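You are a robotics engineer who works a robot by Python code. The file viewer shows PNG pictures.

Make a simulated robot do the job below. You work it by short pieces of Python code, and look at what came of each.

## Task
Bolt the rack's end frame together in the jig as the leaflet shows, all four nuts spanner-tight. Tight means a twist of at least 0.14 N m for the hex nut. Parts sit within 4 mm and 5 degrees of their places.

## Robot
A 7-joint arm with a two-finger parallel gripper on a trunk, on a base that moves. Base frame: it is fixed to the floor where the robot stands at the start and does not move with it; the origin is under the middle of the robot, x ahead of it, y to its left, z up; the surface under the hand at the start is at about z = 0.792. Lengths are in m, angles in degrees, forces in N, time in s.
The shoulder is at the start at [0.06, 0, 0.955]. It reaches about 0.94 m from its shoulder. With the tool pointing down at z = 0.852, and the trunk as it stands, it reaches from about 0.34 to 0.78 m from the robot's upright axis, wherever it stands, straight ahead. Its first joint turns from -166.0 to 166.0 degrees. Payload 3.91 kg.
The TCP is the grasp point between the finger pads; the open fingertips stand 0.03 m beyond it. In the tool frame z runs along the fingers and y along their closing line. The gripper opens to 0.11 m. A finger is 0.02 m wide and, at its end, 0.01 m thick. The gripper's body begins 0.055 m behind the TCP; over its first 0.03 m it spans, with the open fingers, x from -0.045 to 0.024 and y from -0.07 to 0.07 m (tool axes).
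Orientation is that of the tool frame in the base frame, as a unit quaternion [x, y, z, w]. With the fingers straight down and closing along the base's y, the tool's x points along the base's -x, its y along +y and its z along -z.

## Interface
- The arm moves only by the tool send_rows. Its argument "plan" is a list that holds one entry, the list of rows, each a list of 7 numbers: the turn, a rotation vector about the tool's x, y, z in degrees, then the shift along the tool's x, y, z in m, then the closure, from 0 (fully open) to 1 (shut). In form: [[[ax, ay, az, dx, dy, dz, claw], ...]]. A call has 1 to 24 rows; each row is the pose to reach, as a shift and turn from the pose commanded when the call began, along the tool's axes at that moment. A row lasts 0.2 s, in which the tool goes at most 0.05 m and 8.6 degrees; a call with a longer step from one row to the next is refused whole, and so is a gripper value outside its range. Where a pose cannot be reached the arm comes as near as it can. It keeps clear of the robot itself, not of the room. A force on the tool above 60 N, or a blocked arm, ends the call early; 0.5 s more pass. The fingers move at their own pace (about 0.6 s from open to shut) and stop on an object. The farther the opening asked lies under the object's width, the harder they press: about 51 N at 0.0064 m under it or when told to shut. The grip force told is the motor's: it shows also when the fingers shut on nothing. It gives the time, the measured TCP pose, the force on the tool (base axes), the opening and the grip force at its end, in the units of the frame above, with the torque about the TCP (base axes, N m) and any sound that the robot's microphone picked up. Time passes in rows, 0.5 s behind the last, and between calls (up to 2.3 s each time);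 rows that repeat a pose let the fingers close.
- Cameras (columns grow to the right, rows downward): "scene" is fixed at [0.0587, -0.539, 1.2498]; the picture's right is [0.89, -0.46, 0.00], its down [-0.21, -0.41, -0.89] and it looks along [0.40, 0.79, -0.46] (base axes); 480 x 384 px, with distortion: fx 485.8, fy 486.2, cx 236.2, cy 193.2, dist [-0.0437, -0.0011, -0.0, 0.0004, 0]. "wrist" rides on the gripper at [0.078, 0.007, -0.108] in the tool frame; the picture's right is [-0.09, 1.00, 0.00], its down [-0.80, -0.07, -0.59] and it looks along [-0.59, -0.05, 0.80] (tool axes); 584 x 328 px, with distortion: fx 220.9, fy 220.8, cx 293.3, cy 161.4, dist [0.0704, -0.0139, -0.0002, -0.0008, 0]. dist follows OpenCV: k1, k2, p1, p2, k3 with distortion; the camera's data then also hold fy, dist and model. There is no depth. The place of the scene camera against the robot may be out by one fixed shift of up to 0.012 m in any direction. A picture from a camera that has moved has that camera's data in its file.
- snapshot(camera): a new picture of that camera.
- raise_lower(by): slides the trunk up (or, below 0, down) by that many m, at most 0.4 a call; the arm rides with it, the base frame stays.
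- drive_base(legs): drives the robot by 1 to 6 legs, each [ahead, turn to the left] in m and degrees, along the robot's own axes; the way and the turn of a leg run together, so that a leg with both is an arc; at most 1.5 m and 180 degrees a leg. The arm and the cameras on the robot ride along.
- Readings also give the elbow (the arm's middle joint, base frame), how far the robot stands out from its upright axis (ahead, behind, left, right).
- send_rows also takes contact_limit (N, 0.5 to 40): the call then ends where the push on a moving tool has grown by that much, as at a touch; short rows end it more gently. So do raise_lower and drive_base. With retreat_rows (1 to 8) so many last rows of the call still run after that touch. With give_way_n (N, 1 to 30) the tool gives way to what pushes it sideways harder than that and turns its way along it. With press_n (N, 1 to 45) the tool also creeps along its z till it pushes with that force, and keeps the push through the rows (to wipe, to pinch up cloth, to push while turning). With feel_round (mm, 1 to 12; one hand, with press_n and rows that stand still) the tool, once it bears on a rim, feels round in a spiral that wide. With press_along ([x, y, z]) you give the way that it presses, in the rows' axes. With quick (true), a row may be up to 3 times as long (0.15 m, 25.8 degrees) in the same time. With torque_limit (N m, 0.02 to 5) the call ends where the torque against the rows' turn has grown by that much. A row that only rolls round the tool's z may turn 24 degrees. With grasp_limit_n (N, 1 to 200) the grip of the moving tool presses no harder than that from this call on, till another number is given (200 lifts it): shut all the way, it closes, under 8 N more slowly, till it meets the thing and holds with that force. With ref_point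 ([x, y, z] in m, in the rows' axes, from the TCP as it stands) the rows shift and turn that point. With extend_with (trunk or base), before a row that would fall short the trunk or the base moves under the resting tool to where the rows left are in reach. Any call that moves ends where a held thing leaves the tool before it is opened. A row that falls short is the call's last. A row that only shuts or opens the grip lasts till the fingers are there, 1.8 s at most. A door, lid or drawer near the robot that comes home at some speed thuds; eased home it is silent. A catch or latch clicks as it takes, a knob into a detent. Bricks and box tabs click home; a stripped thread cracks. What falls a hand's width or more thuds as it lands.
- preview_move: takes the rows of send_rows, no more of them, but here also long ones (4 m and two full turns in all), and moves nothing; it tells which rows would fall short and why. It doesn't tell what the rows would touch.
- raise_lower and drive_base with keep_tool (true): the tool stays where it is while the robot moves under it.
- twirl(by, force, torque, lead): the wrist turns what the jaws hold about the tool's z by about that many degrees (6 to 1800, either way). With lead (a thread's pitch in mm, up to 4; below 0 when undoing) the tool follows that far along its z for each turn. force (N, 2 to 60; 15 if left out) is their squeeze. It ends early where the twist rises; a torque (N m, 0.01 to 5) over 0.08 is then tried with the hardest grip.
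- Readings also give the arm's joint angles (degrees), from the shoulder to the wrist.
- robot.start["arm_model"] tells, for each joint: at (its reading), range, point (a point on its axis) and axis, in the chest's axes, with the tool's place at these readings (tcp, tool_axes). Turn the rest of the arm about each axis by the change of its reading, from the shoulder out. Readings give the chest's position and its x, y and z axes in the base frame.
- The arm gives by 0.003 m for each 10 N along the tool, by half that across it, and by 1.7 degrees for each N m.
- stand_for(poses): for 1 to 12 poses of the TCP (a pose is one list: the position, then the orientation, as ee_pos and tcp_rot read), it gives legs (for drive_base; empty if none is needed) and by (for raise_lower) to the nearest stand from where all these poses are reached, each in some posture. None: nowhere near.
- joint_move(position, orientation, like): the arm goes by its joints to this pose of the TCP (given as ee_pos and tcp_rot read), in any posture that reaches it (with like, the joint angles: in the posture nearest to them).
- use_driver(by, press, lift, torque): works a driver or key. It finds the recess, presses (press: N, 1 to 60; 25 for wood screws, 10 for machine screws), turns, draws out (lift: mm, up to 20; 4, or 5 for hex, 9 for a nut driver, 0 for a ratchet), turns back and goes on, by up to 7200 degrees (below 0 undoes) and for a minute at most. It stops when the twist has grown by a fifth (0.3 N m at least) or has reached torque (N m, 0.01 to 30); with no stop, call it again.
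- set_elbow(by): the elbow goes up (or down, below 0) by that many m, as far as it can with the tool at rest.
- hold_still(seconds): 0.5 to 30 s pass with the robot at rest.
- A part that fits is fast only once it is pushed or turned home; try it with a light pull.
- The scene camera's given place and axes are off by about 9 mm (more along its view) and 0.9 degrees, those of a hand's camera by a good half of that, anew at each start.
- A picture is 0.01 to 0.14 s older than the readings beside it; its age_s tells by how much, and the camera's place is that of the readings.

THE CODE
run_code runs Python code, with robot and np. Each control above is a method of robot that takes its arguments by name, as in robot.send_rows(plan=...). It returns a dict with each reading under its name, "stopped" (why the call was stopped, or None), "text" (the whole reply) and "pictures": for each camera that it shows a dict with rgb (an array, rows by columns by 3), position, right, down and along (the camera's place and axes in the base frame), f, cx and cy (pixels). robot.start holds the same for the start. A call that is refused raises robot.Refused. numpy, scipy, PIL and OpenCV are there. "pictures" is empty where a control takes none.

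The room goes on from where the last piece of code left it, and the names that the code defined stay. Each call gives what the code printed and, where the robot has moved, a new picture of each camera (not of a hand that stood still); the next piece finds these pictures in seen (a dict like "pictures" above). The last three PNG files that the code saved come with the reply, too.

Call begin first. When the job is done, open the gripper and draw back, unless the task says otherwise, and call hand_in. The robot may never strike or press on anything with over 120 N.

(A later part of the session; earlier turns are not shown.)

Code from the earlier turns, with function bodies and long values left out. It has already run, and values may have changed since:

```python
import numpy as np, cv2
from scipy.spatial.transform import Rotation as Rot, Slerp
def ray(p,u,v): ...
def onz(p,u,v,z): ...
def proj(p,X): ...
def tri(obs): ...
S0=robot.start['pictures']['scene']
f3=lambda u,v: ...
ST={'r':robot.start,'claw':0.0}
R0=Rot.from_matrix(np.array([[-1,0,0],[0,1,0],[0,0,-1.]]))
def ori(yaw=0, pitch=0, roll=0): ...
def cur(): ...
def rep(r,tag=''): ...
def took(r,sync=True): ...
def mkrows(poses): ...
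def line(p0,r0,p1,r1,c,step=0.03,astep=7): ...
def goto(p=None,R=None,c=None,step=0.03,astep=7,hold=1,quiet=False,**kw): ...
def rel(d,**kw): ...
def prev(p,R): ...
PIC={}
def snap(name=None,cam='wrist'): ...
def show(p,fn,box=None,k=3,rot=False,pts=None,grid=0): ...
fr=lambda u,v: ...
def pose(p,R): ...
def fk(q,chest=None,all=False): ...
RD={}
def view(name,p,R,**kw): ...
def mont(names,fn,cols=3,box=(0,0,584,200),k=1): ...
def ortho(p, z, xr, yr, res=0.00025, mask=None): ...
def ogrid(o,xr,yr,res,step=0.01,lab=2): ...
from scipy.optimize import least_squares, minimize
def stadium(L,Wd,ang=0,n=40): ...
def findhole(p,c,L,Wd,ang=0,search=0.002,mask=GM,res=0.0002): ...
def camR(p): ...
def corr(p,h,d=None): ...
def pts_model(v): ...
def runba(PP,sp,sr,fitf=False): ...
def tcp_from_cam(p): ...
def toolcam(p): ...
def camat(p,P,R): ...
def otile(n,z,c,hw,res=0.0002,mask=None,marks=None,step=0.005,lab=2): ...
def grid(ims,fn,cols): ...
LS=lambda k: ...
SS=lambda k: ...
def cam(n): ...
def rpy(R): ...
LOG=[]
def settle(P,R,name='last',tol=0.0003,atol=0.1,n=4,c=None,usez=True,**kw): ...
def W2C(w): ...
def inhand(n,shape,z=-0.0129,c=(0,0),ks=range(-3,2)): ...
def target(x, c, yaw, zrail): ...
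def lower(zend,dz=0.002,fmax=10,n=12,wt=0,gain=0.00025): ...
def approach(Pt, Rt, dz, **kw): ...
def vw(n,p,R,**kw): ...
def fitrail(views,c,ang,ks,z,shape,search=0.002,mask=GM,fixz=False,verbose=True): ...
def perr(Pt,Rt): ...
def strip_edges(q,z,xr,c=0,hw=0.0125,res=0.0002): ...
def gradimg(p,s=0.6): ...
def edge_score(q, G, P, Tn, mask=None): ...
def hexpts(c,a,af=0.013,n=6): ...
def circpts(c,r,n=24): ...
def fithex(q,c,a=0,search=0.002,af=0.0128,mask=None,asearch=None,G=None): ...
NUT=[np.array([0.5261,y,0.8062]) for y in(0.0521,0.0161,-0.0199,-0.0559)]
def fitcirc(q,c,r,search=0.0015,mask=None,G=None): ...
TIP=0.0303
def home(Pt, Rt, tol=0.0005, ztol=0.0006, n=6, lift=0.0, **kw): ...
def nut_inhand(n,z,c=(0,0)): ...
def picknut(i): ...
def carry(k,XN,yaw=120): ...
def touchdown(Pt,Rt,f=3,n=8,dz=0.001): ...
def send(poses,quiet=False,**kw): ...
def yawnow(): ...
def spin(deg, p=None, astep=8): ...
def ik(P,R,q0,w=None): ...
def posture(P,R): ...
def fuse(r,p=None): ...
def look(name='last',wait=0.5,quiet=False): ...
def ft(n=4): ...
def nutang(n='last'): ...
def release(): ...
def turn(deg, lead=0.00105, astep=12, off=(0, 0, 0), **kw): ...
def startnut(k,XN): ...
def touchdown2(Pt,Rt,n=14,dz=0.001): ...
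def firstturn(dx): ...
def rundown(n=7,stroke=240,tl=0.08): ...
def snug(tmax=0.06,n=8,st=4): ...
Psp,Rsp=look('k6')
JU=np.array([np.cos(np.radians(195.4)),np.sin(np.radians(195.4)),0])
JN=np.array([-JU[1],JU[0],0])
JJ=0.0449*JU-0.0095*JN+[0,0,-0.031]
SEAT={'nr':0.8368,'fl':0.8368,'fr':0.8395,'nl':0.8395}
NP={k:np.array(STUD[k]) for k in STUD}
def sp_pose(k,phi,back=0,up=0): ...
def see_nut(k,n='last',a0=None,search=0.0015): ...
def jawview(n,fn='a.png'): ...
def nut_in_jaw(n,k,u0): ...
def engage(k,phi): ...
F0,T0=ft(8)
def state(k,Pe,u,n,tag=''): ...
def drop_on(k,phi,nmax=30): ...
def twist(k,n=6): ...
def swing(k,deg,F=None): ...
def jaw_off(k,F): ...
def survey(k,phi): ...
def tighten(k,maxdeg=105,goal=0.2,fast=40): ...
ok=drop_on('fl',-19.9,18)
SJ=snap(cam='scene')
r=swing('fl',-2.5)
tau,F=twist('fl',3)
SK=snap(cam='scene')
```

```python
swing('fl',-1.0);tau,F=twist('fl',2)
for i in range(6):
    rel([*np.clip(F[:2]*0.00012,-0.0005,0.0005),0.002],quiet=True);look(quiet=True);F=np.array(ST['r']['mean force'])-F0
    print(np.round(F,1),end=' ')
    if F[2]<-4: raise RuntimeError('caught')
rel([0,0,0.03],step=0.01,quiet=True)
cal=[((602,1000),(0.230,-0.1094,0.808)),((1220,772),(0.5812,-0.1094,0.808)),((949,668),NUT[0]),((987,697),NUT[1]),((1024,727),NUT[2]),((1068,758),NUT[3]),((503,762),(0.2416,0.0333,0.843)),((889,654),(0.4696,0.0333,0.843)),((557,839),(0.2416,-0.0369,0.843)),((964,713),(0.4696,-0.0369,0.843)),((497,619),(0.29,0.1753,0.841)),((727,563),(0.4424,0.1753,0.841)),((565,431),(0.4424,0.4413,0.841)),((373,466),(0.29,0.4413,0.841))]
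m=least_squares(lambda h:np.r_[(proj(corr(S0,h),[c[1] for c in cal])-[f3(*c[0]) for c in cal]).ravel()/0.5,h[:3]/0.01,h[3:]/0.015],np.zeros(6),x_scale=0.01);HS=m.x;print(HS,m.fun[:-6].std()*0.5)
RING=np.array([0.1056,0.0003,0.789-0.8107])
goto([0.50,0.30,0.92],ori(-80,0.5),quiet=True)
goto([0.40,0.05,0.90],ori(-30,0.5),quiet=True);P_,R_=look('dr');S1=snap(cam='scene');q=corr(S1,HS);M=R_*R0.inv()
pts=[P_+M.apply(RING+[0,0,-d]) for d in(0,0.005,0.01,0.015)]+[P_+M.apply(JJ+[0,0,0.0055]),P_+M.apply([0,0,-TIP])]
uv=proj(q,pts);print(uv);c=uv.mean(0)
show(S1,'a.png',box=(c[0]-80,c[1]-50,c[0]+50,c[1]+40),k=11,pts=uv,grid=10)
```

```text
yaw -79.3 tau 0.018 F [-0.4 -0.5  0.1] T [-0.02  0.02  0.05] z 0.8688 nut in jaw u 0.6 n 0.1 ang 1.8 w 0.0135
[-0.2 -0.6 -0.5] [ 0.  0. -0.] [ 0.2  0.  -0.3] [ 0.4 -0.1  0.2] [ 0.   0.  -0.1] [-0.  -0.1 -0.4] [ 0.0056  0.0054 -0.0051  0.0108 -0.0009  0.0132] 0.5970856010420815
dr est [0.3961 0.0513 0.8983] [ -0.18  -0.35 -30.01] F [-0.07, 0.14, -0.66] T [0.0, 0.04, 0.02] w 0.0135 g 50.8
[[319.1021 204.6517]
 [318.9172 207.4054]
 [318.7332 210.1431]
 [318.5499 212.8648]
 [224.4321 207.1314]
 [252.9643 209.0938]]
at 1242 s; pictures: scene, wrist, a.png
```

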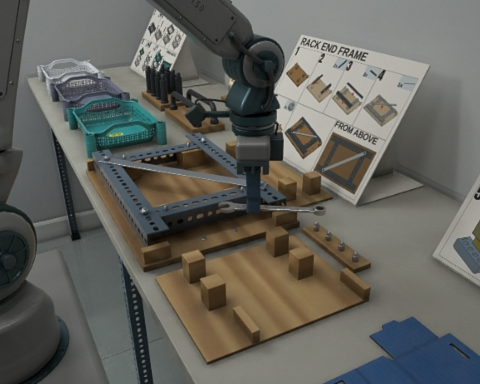

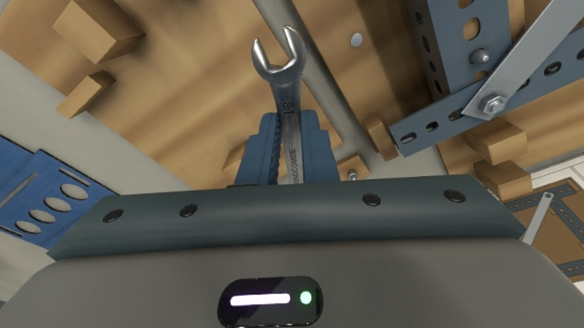

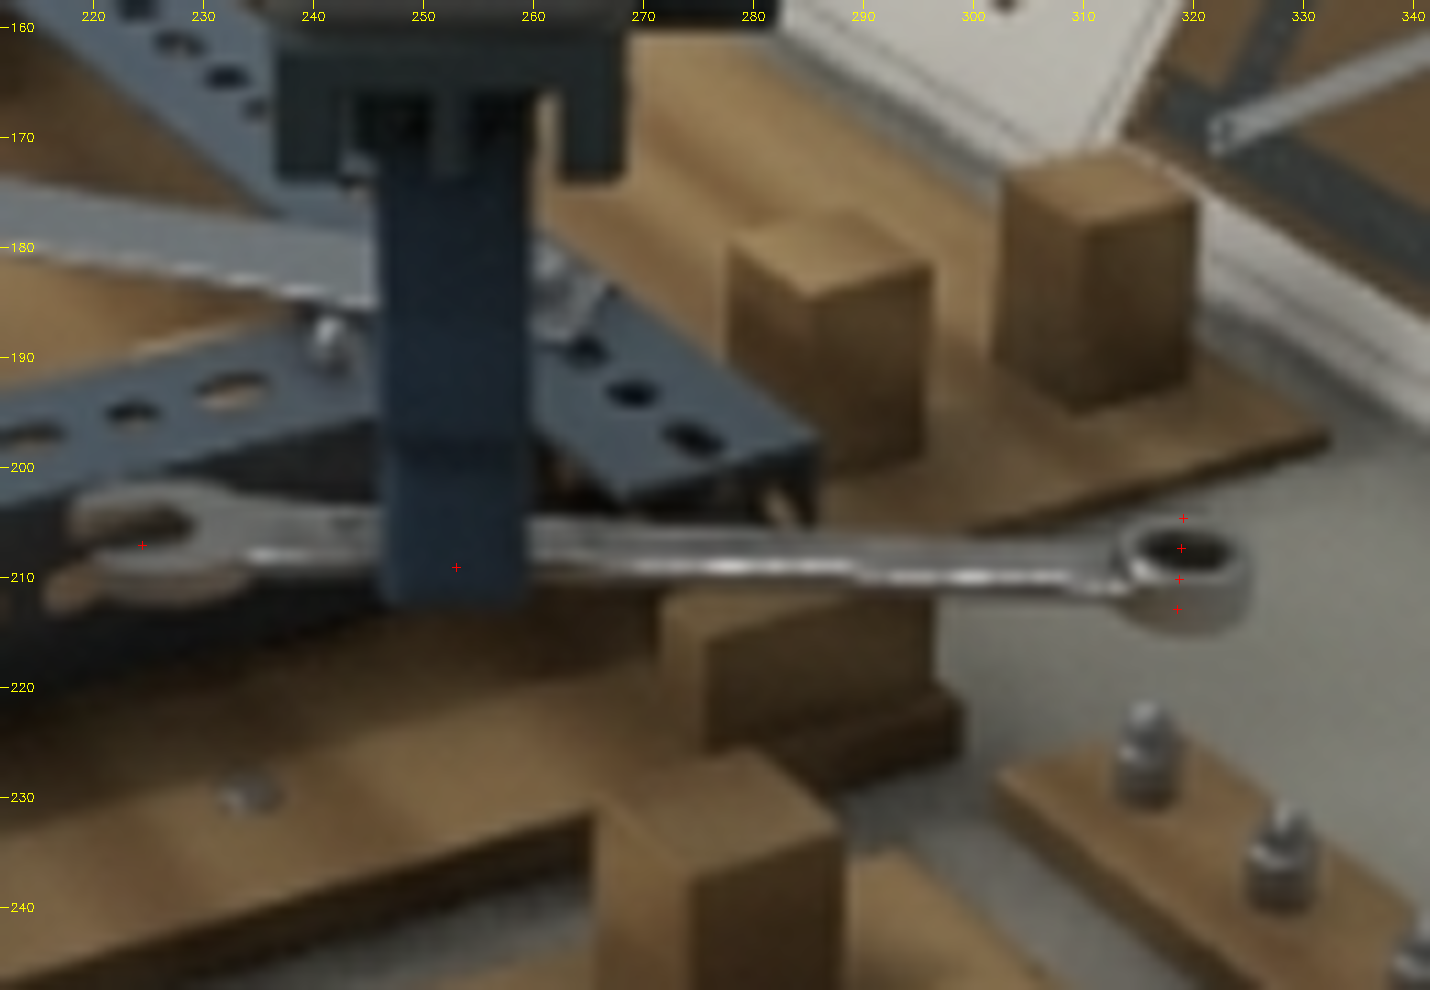

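```python
goto([0.40,0.05,0.90],ori(-30,3.5),quiet=True);look('dr2')
q=camat(PIC['dr2'],[0,0,0],R0)
o=otile(q,-0.0232,(-0.046,-0.002),(0.018,0.02),0.00004,step=0.001,lab=2,marks=[(JJ[0],JJ[1])]+[tuple((JJ+JU*a+JN*b)[:2]) for a in(-0.004,0,0.004,0.008) for b in(-0.00678,0.00678)]+[tuple((JJ-JU*0.0085)[:2])])
grid([o],'a.png',1)
for n,a,b in[('crate post',(268,400),None)]:pass
qs=corr(S0,HS)
print('crate near post foot',onz(qs,*f3(277,470),0.78),'far post foot',onz(qs,*f3(487,430),0.78))
pf=onz(qs,*f3(277,470),0.78);print([ (z,proj(qs,[pf[0],pf[1],z])[0]*3) for z in(0.82,0.83,0.84)])
print('handle feet',onz(qs,*f3(592,375),0.795),onz(qs,*f3(642,365),0.795))
```

```text
dr2 est [0.3966 0.0522 0.8983] [  0.05  -3.47 -29.99] F [-0.06, -0.24, -0.65] T [0.03, 0.01, 0.03] w 0.0135 g 51.0
crate near post foot [0.252 0.624 0.78 ] far post foot [0.4386 0.6246 0.78  ]
[(0.82, array([269.0366, 424.3263])), (0.83, array([267.2698, 412.9535])), (0.84, array([265.4926, 401.4976]))]
handle feet [0.5628 0.675  0.795 ] [0.6165 0.6782 0.795 ]
at 1243 s; pictures: scene, wrist, a.png
```

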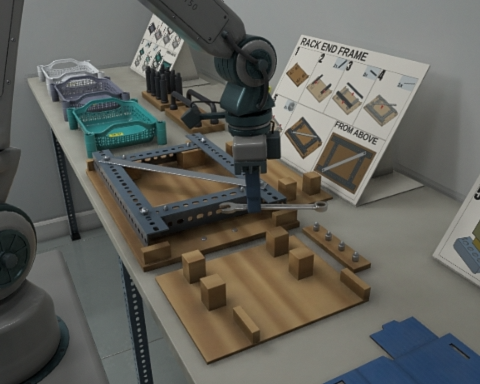

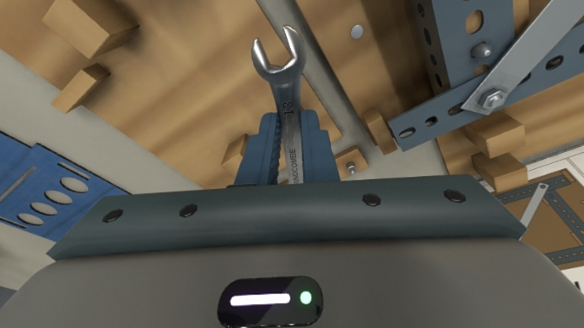

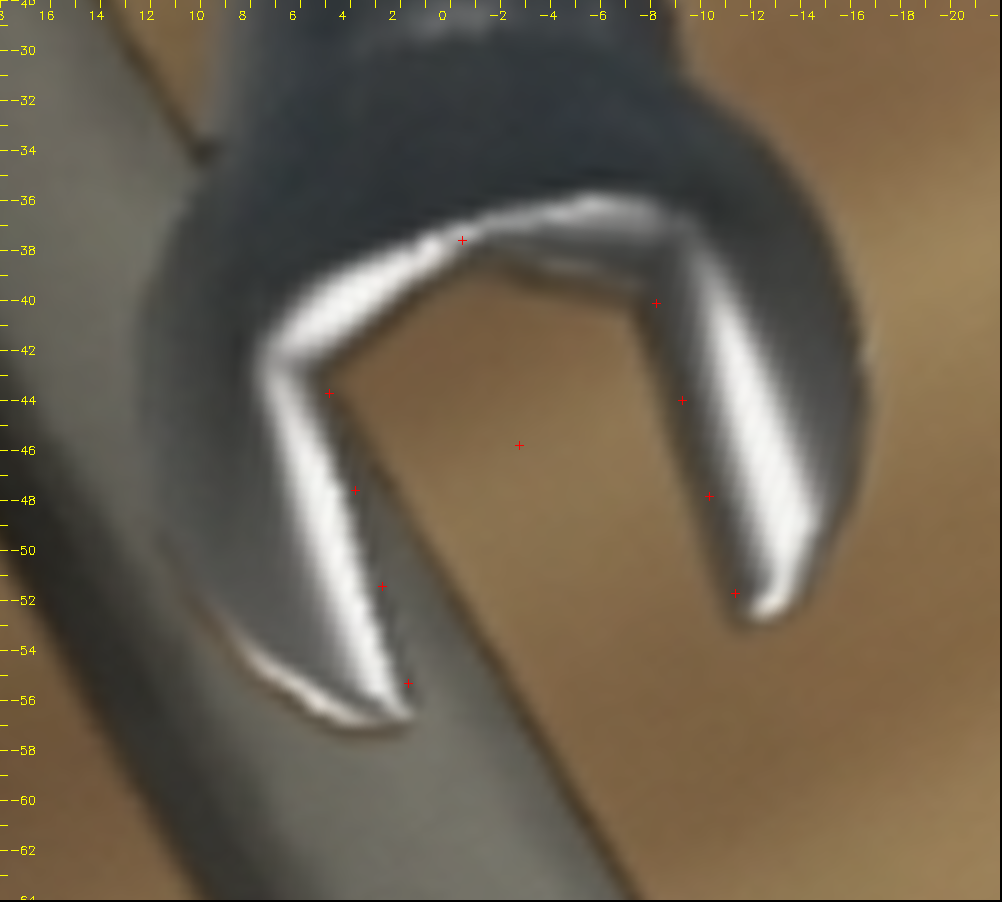

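```python
JJ=0.0456*JU-0.0096*JN+[0,0,-0.0287]
def sp_pose(k,phi,back=0,up=0):
    R=ori(phi,3.5);M=R*R0.inv();u=M.apply(JU);u[2]=0
    return np.array([*NP[k],SEAT[k]+0.0015+up])-M.apply(JJ)-u*back,R
def nut_in_jaw(n,k,u0):
    P_,R_=RD[n]['fused'];M=R_*R0.inv();q=cam(n)
    X,s=fitcirc(q,[*NP[k],0.8485],0.0031,search=0.0015)
    J=P_+M.apply(JJ+[0,0,0.003]);u=M.apply(JU);nn=M.apply(JN);d=X-J;d[2]=0
    return d@u,d@nn,0,0
def jawview(n):
    q=camat(PIC[n],[0,0,0],R0)
    return otile(q,-0.0232,(-0.048,-0.004),(0.02,0.02),0.00008,step=0.002,lab=5,marks=[(JJ[0],JJ[1])])
def swing(k,deg,F=None):
    p0,r0=ST['cmd']
    if F is not None: p0=p0+np.r_[np.clip(F[:2]*0.00008,-0.0004,0.0004),np.clip(F[2]*0.00015,-0.0004,0.0004)]
    off=R0.inv().apply(JJ);c=p0+r0.apply(off);n=int(np.ceil(abs(deg)/1.0));ps=[]
    for i in range(1,n+1):
        R=Rot.from_euler('z',-deg*i/n,degrees=True)*r0;ps.append((c-R.apply(off),R,1.0))
    r=send(ps,quiet=True,**({'torque_limit':0.4} if deg>0 else {}))
    if 'sound' in r['text'] or 'heard' in r['text']:print(r['text'])
    return r
def ringview():
    S1=snap(cam='scene');q=corr(S1,HS);P_,R_=ST['est'];M=R_*R0.inv()
    uv=proj(q,[P_+M.apply(RING+[0,0,-0.0055]),P_+M.apply(JJ+[0,0,0.0055])]);c=uv.mean(0)
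    return show(S1,'b.png',box=(c[0]-60,c[1]-35,c[0]+60,c[1]+35),k=7,pts=uv)
goto([0.42,0.15,0.925],ori(-30,3.5),quiet=True)
spin(75,[0.48,0.40,0.925],astep=5)
o=survey('fl',44.6)
```

```text
[0.4796 0.4408 0.8433] -2.2 7.6
[0.4796 0.4409 0.8433] -0.6 7.5
at 1252 s; pictures: scene, wrist, a.png
```

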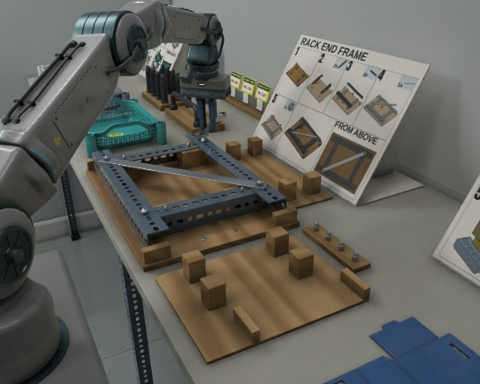

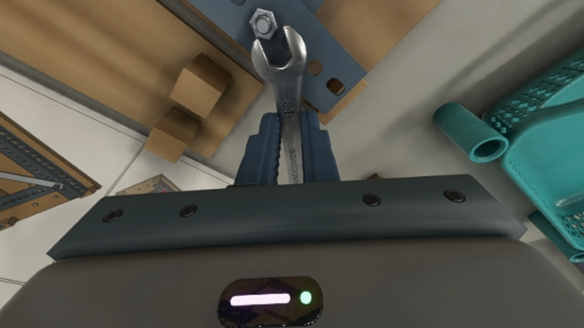

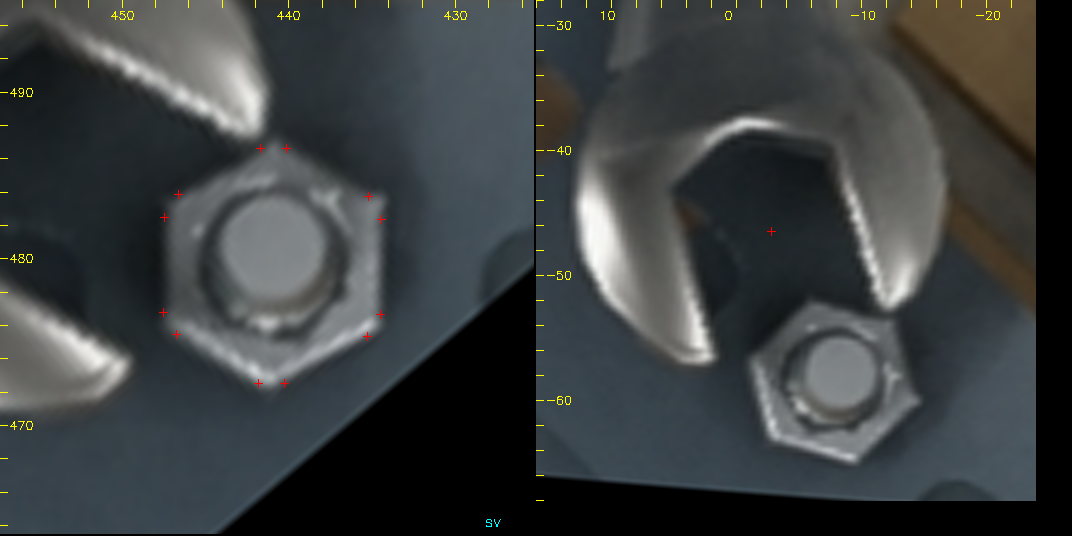

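```python
NP['fl']=np.array([0.4796,0.4410])
ok=drop_on('fl',43.4,18);print(ok)
j0=jawview('last');r0_=ringview()
if ok:
    F,hfl=tighten('fl',60,fast=0)
grid([j0,jawview('last')],'a.png',2);grid([r0_,ringview()],'b.png',2)
```

```text
back 1.3 lat -2.5 up 7.0 yaw 43.42 seen [1.19 2.38] Fu -0.5 Fn 0.1 Fz 0.5 [0.01, -0.01, 0.02]
 back 1.8 lat -1.5 up 6.7 yaw 43.44 seen [1.45 1.47] Fu 0.2 Fn 0.0 Fz 0.2 [0.0, 0.0, -0.01]
 back 0.7 lat -0.6 up 4.8 yaw 43.45 seen [0.68 0.28] Fu 0.0 Fn 0.1 Fz -0.1 [0.02, 0.03, 0.01]
 back 0.8 lat -0.4 up 4.0 yaw 43.46 seen [0.86 0.21] Fu -0.2 Fn 0.6 Fz 2.4 [-0.1, 0.03, 0.0]
 back 0.9 lat -1.0 up 4.3 yaw 43.45 seen [0.75 0.41] Fu -1.1 Fn 0.7 Fz 2.5 [-0.1, 0.04, 0.02]
 back 0.9 lat -1.1 up 4.2 yaw 43.45 seen [0.7  0.44] Fu -0.3 Fn 0.5 Fz 2.1 [-0.1, 0.06, 0.0]
 back 0.9 lat 0.2 up 2.5 yaw 43.44 seen [ 1.   -0.22] Fu -0.3 Fn 0.5 Fz 0.1 [0.02, 0.01, -0.03]
 back 1.2 lat -0.1 up 1.8 yaw 43.4 seen [ 1.08 -0.08] Fu -0.3 Fn -0.0 Fz -0.1 [-0.01, 0.0, 0.02]
 back 0.9 lat 0.2 up 0.4 yaw 43.31 seen [ 0.7 -0.9] Fu 0.0 Fn -0.8 Fz -0.2 [0.01, 0.06, -0.06]
True
yaw 43.2 tau 0.015 F [-0.9  1.3 -0. ] T [ 0.04  0.04 -0.06] z 0.8702 nut in jaw u 0.4 n -0.2 ang -0.3 w 0.0135
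5 yaw 38.4 tau 0.119 F [-3.9  0.7 -1.3] T [ 0.    0.06 -0.03] z 0.8714 nut in jaw u 1.3 n -0.0 ang 3.7 w 0.0135
10 yaw 33.6 tau 0.127 F [ 1.1  2.  -0.7] T [ 0.07 -0.03  0.08] z 0.8721 nut in jaw u 1.3 n 0.0 ang 1.7 w 0.0135
15 yaw 28.7 tau 0.116 F [-2.1  0.4  1.1] T [-0.07  0.1   0.05] z 0.8706 nut in jaw u 1.0 n -0.3 ang 5.0 w 0.0135
20 yaw 23.3 tau 0.114 F [0.5 1.5 1.2] T [-0.01  0.04  0.06] z 0.8701 nut in jaw u 0.9 n -0.3 ang 5.3 w 0.0135
25 yaw 18.4 tau 0.022 F [-0.6  0.4 -0.2] T [-0.01  0.02 -0.01] z 0.8702 nut in jaw u 1.2 n 0.9 ang 2.2 w 0.0135
30 yaw 13.5 tau 0.242 F [2.4 1.4 1.1] T [-0.01  0.03  0.22] z 0.8702 nut in jaw u 1.6 n -0.0 ang 2.7 w 0.0135
33 yaw 10.2 tau 0.126 F [ 1.2  0.5 -1.1] T [ 0.   -0.06  0.12] z 0.8705 nut in jaw u 1.6 n -0.1 ang 4.2 w 0.0135
38 yaw 5.9 tau 0.267 F [1.8 1.4 1.2] T [ 0.02 -0.01  0.22] z 0.8702 nut in jaw u 1.6 n -0.0 ang 4.6 w 0.0135
at 1302 s; pictures: scene, wrist, a.png, b.png
```

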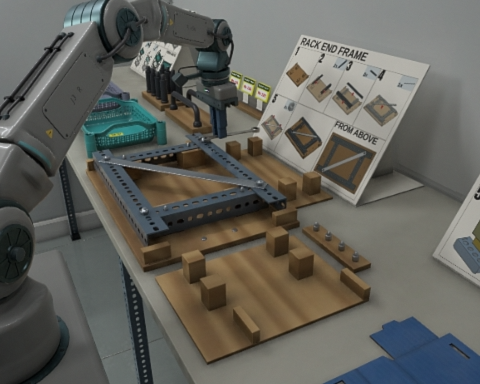

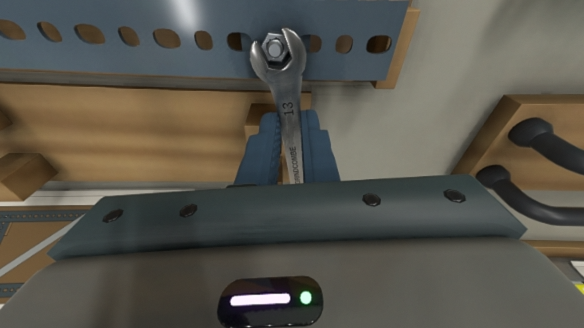

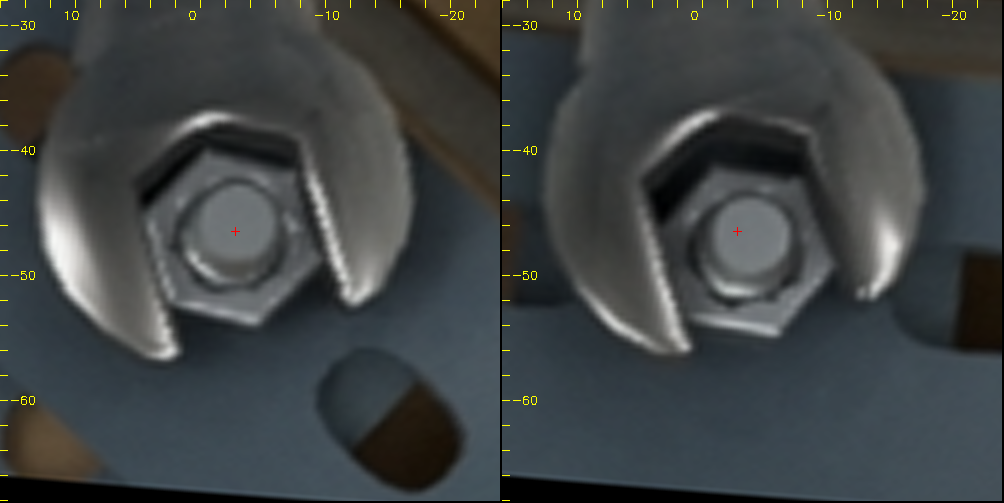

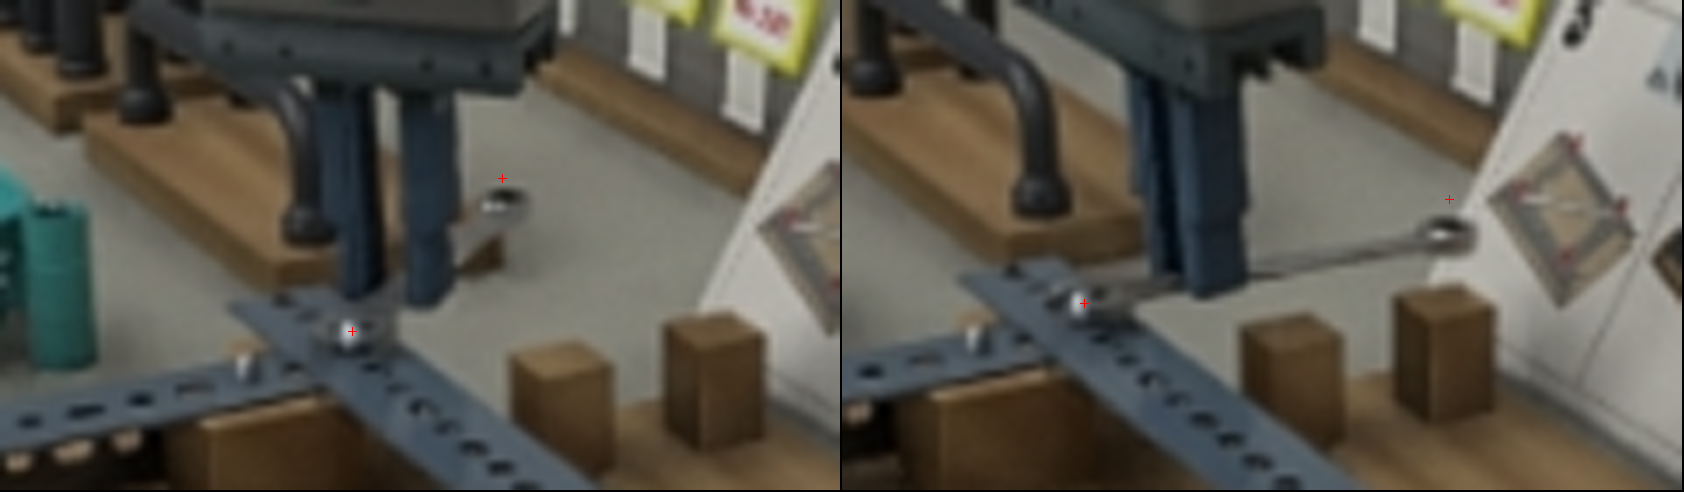

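```python
jaw_off('fl',F)
goto([0.48,0.35,0.935],quiet=True)
goto([0.40,0.05,0.935],ori(-30,3.5),quiet=True)
goto([0.40,0.05,0.91],quiet=True);P_,R_=look('dr');S1=snap(cam='scene');q=corr(S1,HS);M=R_*R0.inv()
pts=[P_+M.apply(RING+[0,0,-d]) for d in(0,0.005,0.01,0.015,0.02)]+[P_+M.apply(JJ+[0,0,0.0055]),P_+M.apply([0,0,-TIP])]
uv=proj(q,pts);c=uv.mean(0)
show(S1,'a.png',box=(c[0]-90,c[1]-50,c[0]+50,c[1]+40),k=10,pts=uv,grid=10)
```

```text
yaw 8.1 tau 0.025 F [ 0.6 -2.1 -0.6] T [-0.07 -0.02  0.12] z 0.8705 nut in jaw u 1.4 n -0.0 ang 2.9 w 0.0135
[ 0.1 -0.1 -0. ] [ 0.1  0.2 -0.1] [0.2 0.  0.1] [ 0.1  0.3 -0.2] [ 0.4  0.3 -0.3] 
nut fl [0.4796 0.4406 0.8433] 27.030894600486455 6.305706201321574
dr est [0.3993 0.0507 0.9095] [  0.13  -3.3  -30.09] F [0.4, 0.0, -0.9] T [0.02, 0.05, -0.02] w 0.0135 g 50.3
at 1318 s; pictures: scene, wrist, a.png
```

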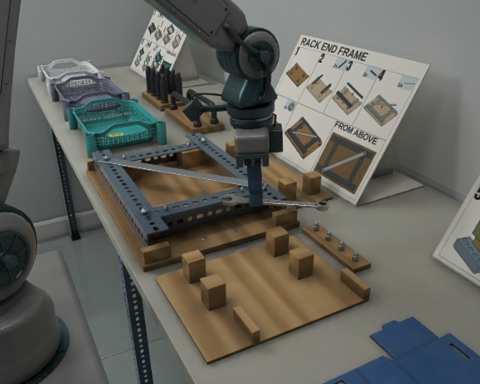

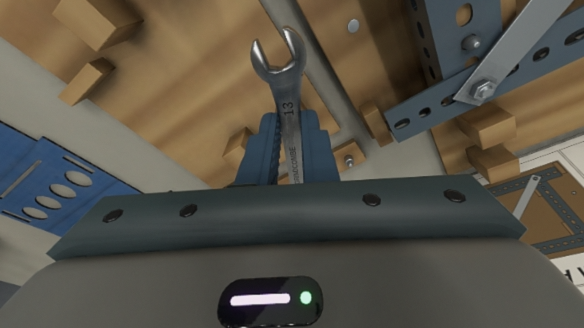

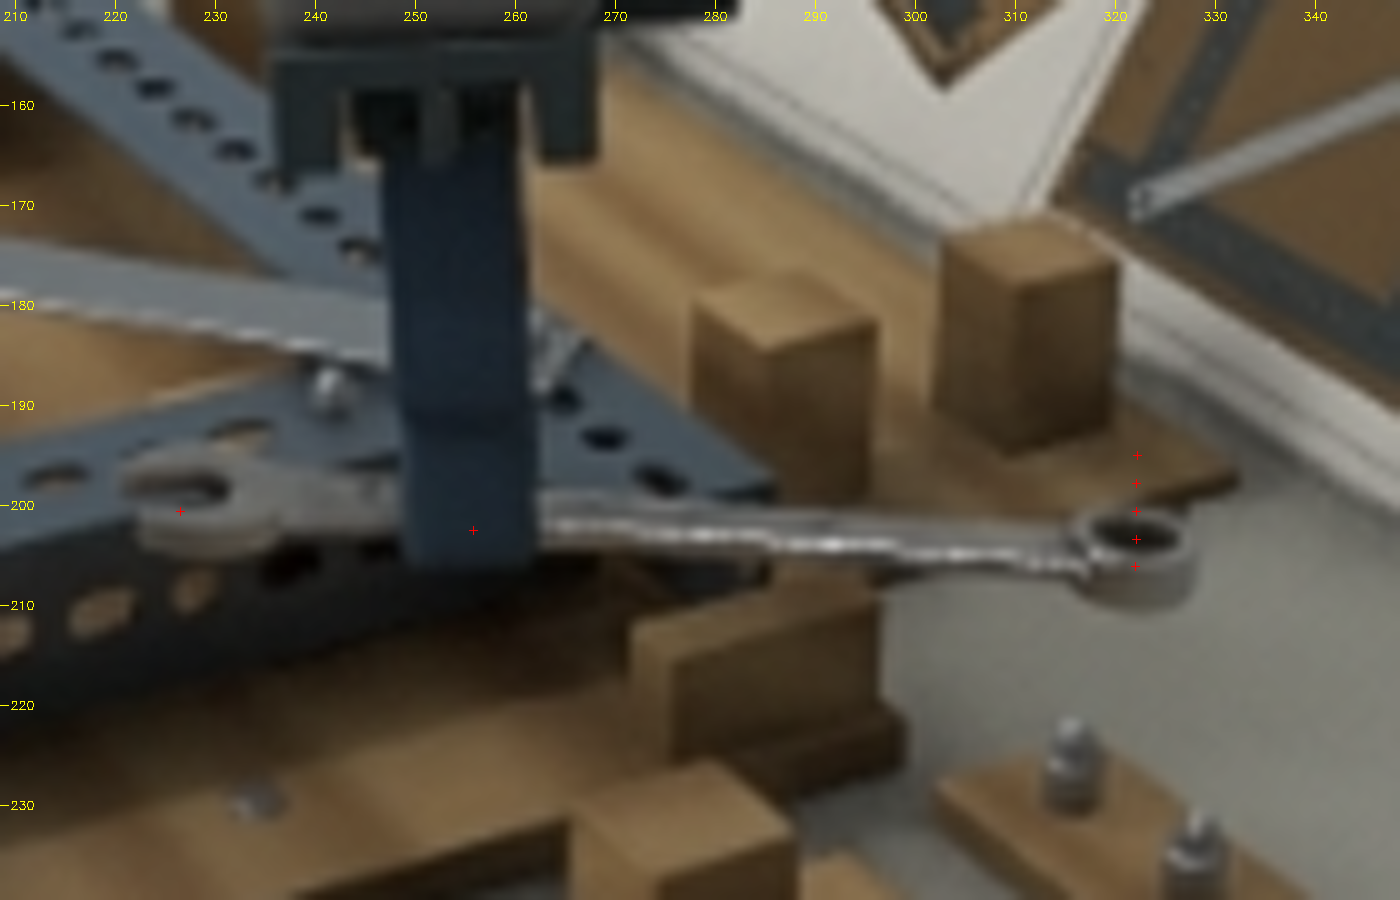

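```python
def laydown(droop):
    goto([0.45,0.0,0.92],ori(yawnow(),droop),quiet=True)
    spin((90-yawnow()+180)%360-180 if yawnow()>-90 else -(yawnow()+360-90),[0.50,-0.088,0.92],astep=5)
    Rt=ori(90,droop);Pt=np.array([0.5653,-0.0891,0.7797+0.003])-(Rt*R0.inv()).apply([0,0,-0.028])
    goto(Pt+[0,0,0.06],Rt,step=0.02,quiet=True);goto(Pt+[0,0,0.02],Rt,step=0.01,quiet=True);look()
    approach(Pt,Rt,0.01);approach(Pt,Rt,0.004,contact_limit=4)
    for i in range(8):
        e,a=perr(Pt,Rt);rel([-e[0]*0.5,-e[1]*0.5,-0.001],quiet=True);look()
        if ST['r']['mean force'][2]>0.6:break
    rel([0,0,0.0003*max(0,ST['r']['mean force'][2])],quiet=True)
    goto(c=W2C(0.026),hold=3,quiet=True);rel([0,0,0.012],step=0.004,quiet=True)
laydown(7.9)
goto([0.5651,-0.0885,0.84],ori(90),quiet=True);look('k9')
grid([otile(n,0.7855,(0.566,-0.11),(0.03,0.045),0.0001,step=0.002,lab=5) for n in('k5','k9')],'a.png',1)
```

```text
last est [ 0.5629 -0.092   0.8295] [ 0.1  -7.93 89.96] F [0.14, -0.28, -0.92] T [0.01, 0.01, -0.02] w 0.0135 g 50.8
err [-0.96  1.98  9.77] [0.03 0.12 0.01] F [0.16, 0.02, -0.8] [-0.03, -0.01, -0.02]
err [0.5  0.36 4.14] [-0.01  0.07  0.01] F [0.16, -0.19, -0.5] [0.0, 0.02, 0.03]
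last est [ 0.5649 -0.0937  0.8137] [ 0.08 -7.93 90.  ] F [-0.22, 0.27, -0.74] T [-0.01, 0.0, 0.02] w 0.0135 g 50.6
last est [ 0.565  -0.0937  0.8124] [ 0.1  -7.92 89.95] F [0.42, 0.1, 0.17] T [-0.08, 0.04, -0.02] w 0.0135 g 50.7
last est [ 0.5659 -0.0932  0.8123] [ 0.11 -7.9  89.96] F [-0.48, -0.23, 2.36] T [0.05, 0.03, -0.04] w 0.0135 g 50.8
k9 est [ 0.5637 -0.0878  0.8399] [ 0.32 -0.28 89.99] F [-0.31, 0.06, -0.08] T [0.04, 0.01, -0.02] w 0.0258 g 0.1
at 1338 s; pictures: scene, wrist, a.png
```

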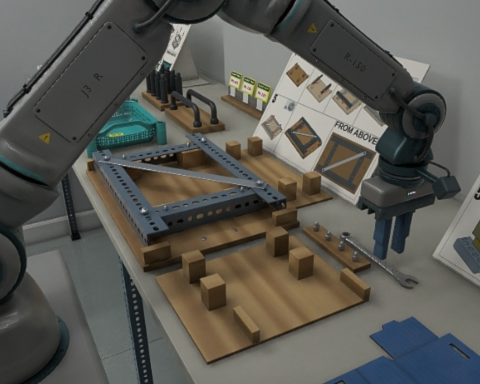

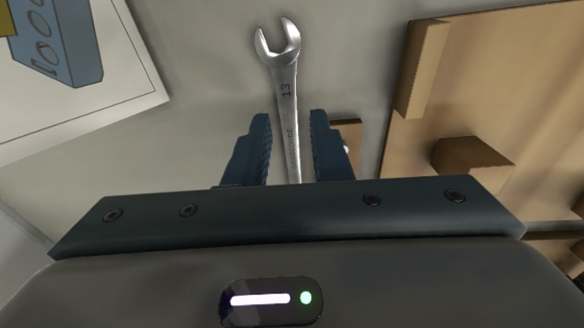

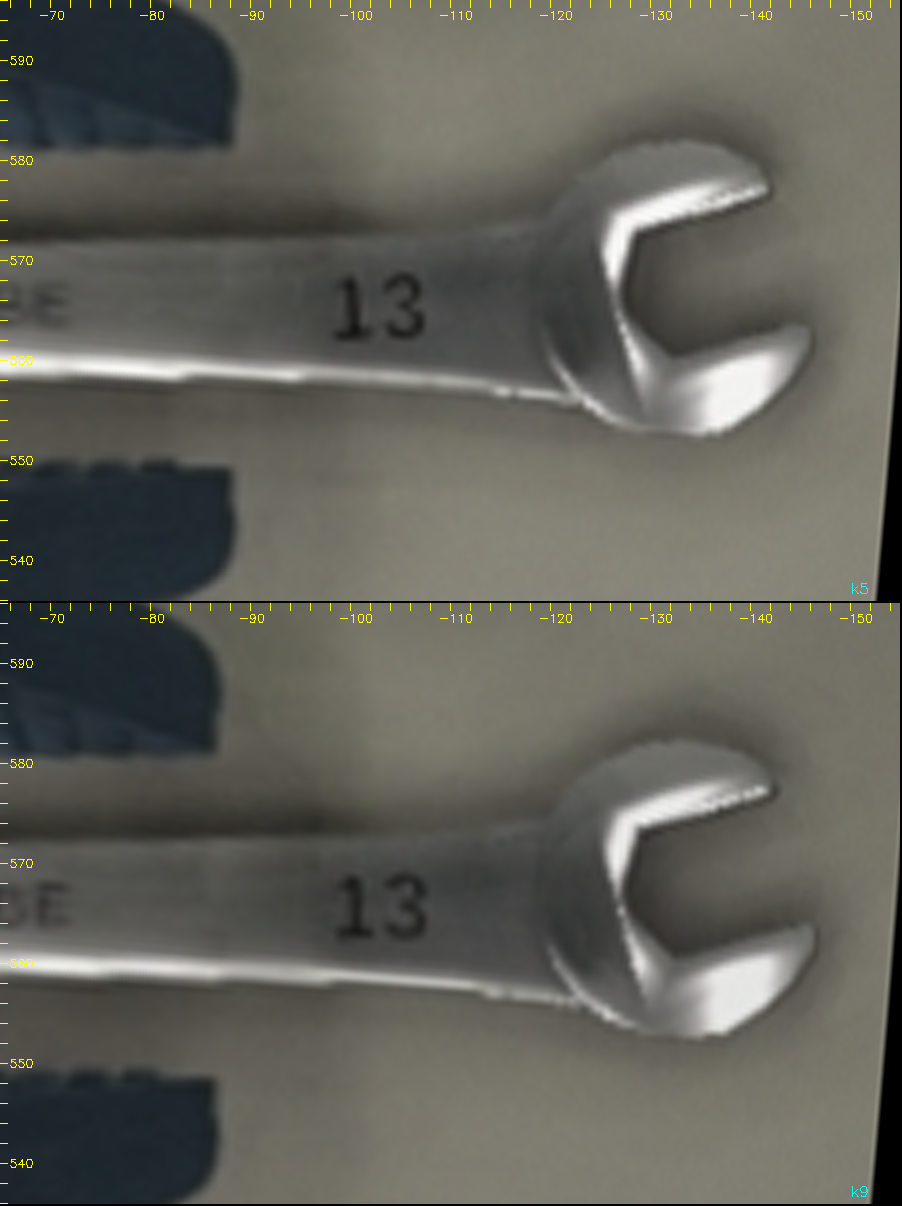

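```python
def grab_spanner():
    global JJ,Psp
    Rt=ori(90);Pt=np.array([0.5653,-0.0891,0.8104])
    goto(Pt+[0,0,0.025],Rt,c=W2C(0.026),step=0.012,quiet=True);look(quiet=True)
    approach(Pt,Rt,0.012);approach(Pt,Rt,0.003,contact_limit=5);home(Pt,Rt,tol=0.0005,ztol=0.0004,n=8)
    goto(c=1.0,hold=3,quiet=True);Psp,Rsp=look('k6')
    rel([0,0,0.012],step=0.003,contact_limit=6,quiet=True);rel([0,0,0.1],step=0.015,quiet=True);look('k8')
    JJ=0.0452*JU-0.0095*JN+[0,0,0.7797-Psp[2]]
    q=camat(PIC['k8'],[0,0,0],R0)
    o=otile(q,JJ[2]+0.0055,(-0.046,-0.002),(0.018,0.02),0.00004,step=0.001,lab=2,marks=[(JJ[0],JJ[1])]+[tuple((JJ+JU*a+JN*b)[:2]) for a in(-0.004,0,0.004,0.008) for b in(-0.00678,0.00678)]+[tuple((JJ-JU*0.0085)[:2])])
    grid([o],'a.png',1)
grab_spanner()
```

```text
err [ 0.68  0.97 10.43] [ 0.14 -0.11 -0.03] F [-0.3, -0.01, -0.2] [0.02, -0.01, -0.04]
err [ 0.37 -0.54  3.78] [-0.4   0.14 -0.01] F [-0.08, -0.14, -0.07] [0.02, 0.02, -0.03]
home 1 [-0.31  0.09 -0.17] [-0.33  0.12 -0.04] [-0.28, -0.38, 0.26]
k6 est [ 0.565  -0.089   0.8103] [ 0.1   0.31 89.96] F [-0.02, 0.11, 0.54] T [-0.1, -0.02, -0.01] w 0.0137 g 50.5
k8 est [ 0.5644 -0.0897  0.9221] [ 0.15  0.38 89.98] F [0.02, 0.19, -0.86] T [-0.03, 0.03, -0.06] w 0.0137 g 50.4
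at 1348 s; pictures: scene, wrist, a.png
```

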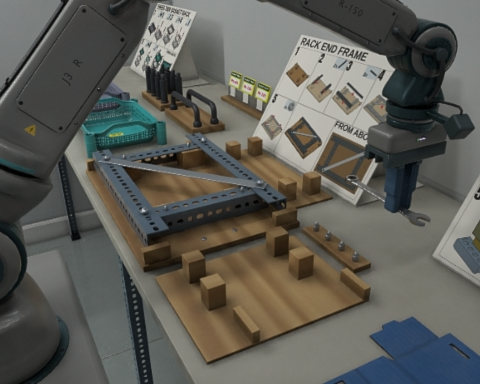

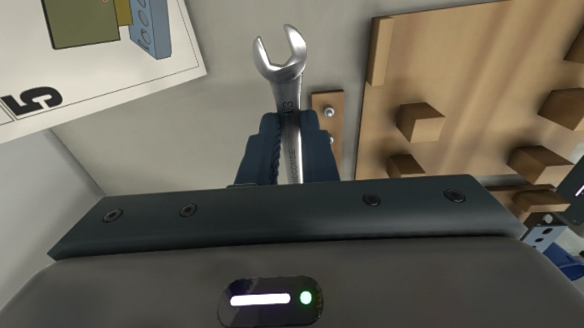

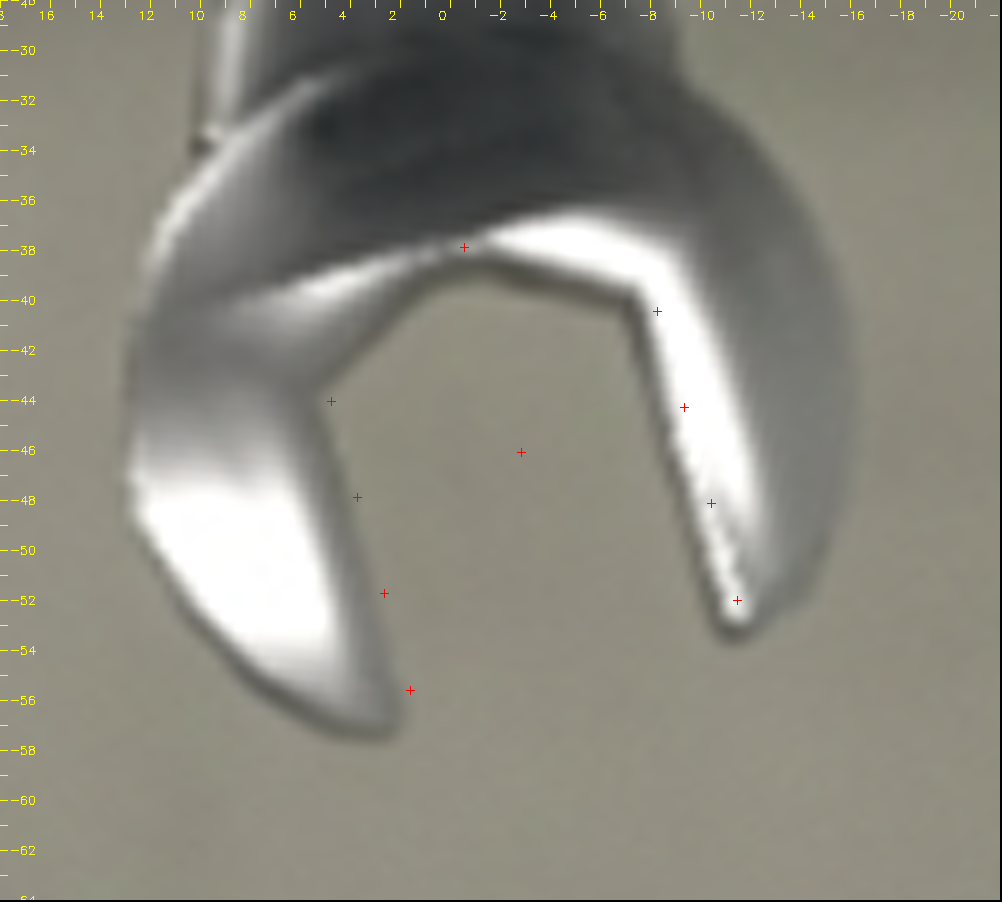

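```python
JJ=0.046*JU-0.0099*JN+[0,0,0.7797-Psp[2]]
PITCH_T=0.6
def sp_pose(k,phi,back=0,up=0):
    R=ori(phi,PITCH_T);M=R*R0.inv();u=M.apply(JU);u[2]=0
    return np.array([*NP[k],SEAT[k]+0.0013+up])-M.apply(JJ)-u*back,R
def jawview(n):
    q=camat(PIC[n],[0,0,0],R0)
    return otile(q,JJ[2]+0.0055,(-0.048,-0.004),(0.02,0.02),0.00008,step=0.002,lab=5,marks=[(JJ[0],JJ[1])])
def ringview():
    S1=snap(cam='scene');q=corr(S1,HS);P_,R_=ST['est'];M=R_*R0.inv()
    uv=proj(q,[P_+M.apply(RING),P_+M.apply(RING-[0,0,0.01]),P_+M.apply(JJ+[0,0,0.0055])]);c=uv.mean(0)
    return show(S1,'b.png',box=(c[0]-60,c[1]-35,c[0]+60,c[1]+35),k=7,pts=uv)
def drop_on(k,phi,nmax=30):
    Pe,R_=sp_pose(k,phi,0,0);M=R_*R0.inv();u=M.apply(JU);n=M.apply(JN);u[2]=0;n[2]=0
    P_,_=sp_pose(k,phi,0.001,0.0085);goto(P_,R_,step=0.004,astep=4,quiet=True)
    e,F,sj=state(k,Pe,u,n)
    for i in range(nmax):
        if e[2]<0.0005:return True
        d=np.zeros(3)
        if e[2]>0.0036:
            d+=n*np.clip(sj[1]*0.7,-0.001,0.001)*(abs(sj[1])>0.00015)+u*np.clip((sj[0]-0.0008)*0.4,-0.0006,0.0006)
            if F[2]>1.5:d[2]=0.0004
            elif F[2]<0.7 and (abs(sj[1])<0.0004 or e[2]>0.0065):d[2]=-0.001
        else:
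            d+=np.r_[np.clip(F[:2]*0.00015,-0.0006,0.0006)*(np.abs(F[:2])>0.8),0]
            if F[2]<0.8:d[2]=-min(0.0012,e[2]+0.0002)
        rel(d,quiet=True);e,F,sj=state(k,Pe,u,n)
    return False
goto([0.38,0.25,0.93],ori(90,PITCH_T),quiet=True)
goto([0.27,0.42,0.93],ori(150,PITCH_T),astep=5,quiet=True)
o=survey('nl',204.2);print(ST['r']['joint angles'])
grid([ringview()],'b.png',1)
```

```text
[0.2524 0.4396 0.846 ] -15.7 5.4
[0.252  0.4416 0.846 ] -16.2 5.7
[-43.7, 22.7, 24.9, 110.0, -11.7, 50.3, -129.7]
at 1360 s; pictures: scene, wrist, a.png, b.png
```

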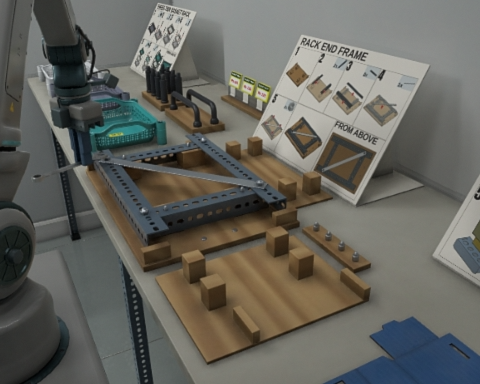

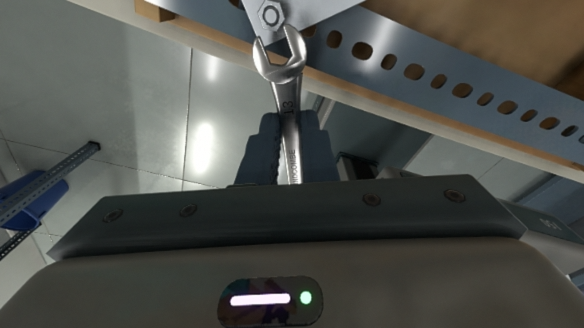

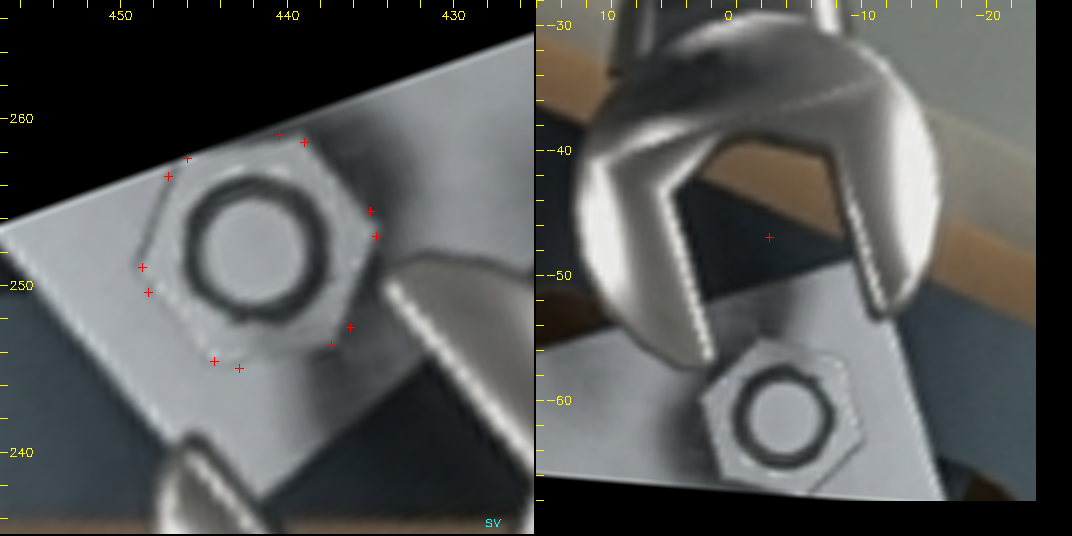

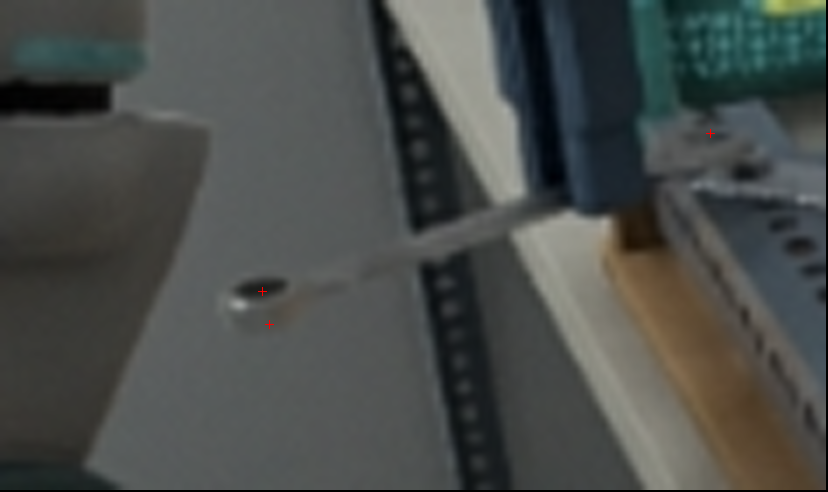

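```python
NP['nl']=np.array([0.2518,0.4416])
ok=drop_on('nl',204.0,26);print(ok)
grid([jawview('last'),ringview()],'a.png',2)
```

```text
back 2.0 lat 1.5 up 8.9 yaw -155.78 seen [ 2.37 -1.69] Fu 0.4 Fn -0.4 Fz -0.1 [-0.01, -0.05, -0.01]
 back 1.2 lat 0.5 up 7.8 yaw -155.77 seen [ 1.83 -0.86] Fu 0.3 Fn 0.3 Fz -0.3 [0.01, 0.0, 0.0]
 back 0.7 lat 0.2 up 6.1 yaw -155.76 seen [ 1.26 -0.09] Fu -0.2 Fn -0.0 Fz 0.1 [0.02, -0.04, 0.02]
 back 0.5 lat 0.4 up 5.6 yaw -155.8 seen [ 1.11 -0.3 ] Fu 0.0 Fn -0.2 Fz -0.1 [0.04, 0.01, 0.0]
 back 0.3 lat 0.1 up 5.6 yaw -155.75 seen [0.08 0.37] Fu 0.2 Fn -0.2 Fz 1.0 [0.01, -0.02, 0.03]
 back 1.2 lat 0.2 up 5.5 yaw -155.81 seen [ 1.23 -0.04] Fu -0.2 Fn -0.7 Fz -0.3 [-0.04, 0.0, -0.03]
 back -0.1 lat -0.1 up 3.6 yaw -155.9 seen [ 0.19 -0.19] Fu 0.6 Fn -1.6 Fz 0.0 [-0.05, -0.01, -0.06]
 back -1.1 lat 0.3 up 2.2 yaw -156.12 seen [ 0.06 -0.24] Fu -0.0 Fn -2.2 Fz 1.0 [-0.04, -0.02, -0.07]
 back 0.6 lat 0.5 up 2.9 yaw -156.01 seen [ 0.83 -0.06] Fu -0.3 Fn -0.4 Fz 0.1 [0.01, -0.04, 0.02]
 back 0.6 lat 0.4 up 1.3 yaw -156.2 seen [ 0.85 -0.15] Fu 0.7 Fn -1.5 Fz -0.4 [-0.03, -0.02, -0.1]
 back 0.3 lat 0.1 up 0.7 yaw -156.12 seen [ 0.68 -0.15] Fu -0.4 Fn -1.2 Fz 0.6 [-0.04, -0.08, -0.06]
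 back -0.5 lat 0.5 up -0.2 yaw -156.0 seen [ 0.44 -0.12] Fu 0.5 Fn -0.4 Fz 0.5 [0.02, -0.03, -0.06]
True
at 1374 s; pictures: scene, wrist, b.png, a.png
```

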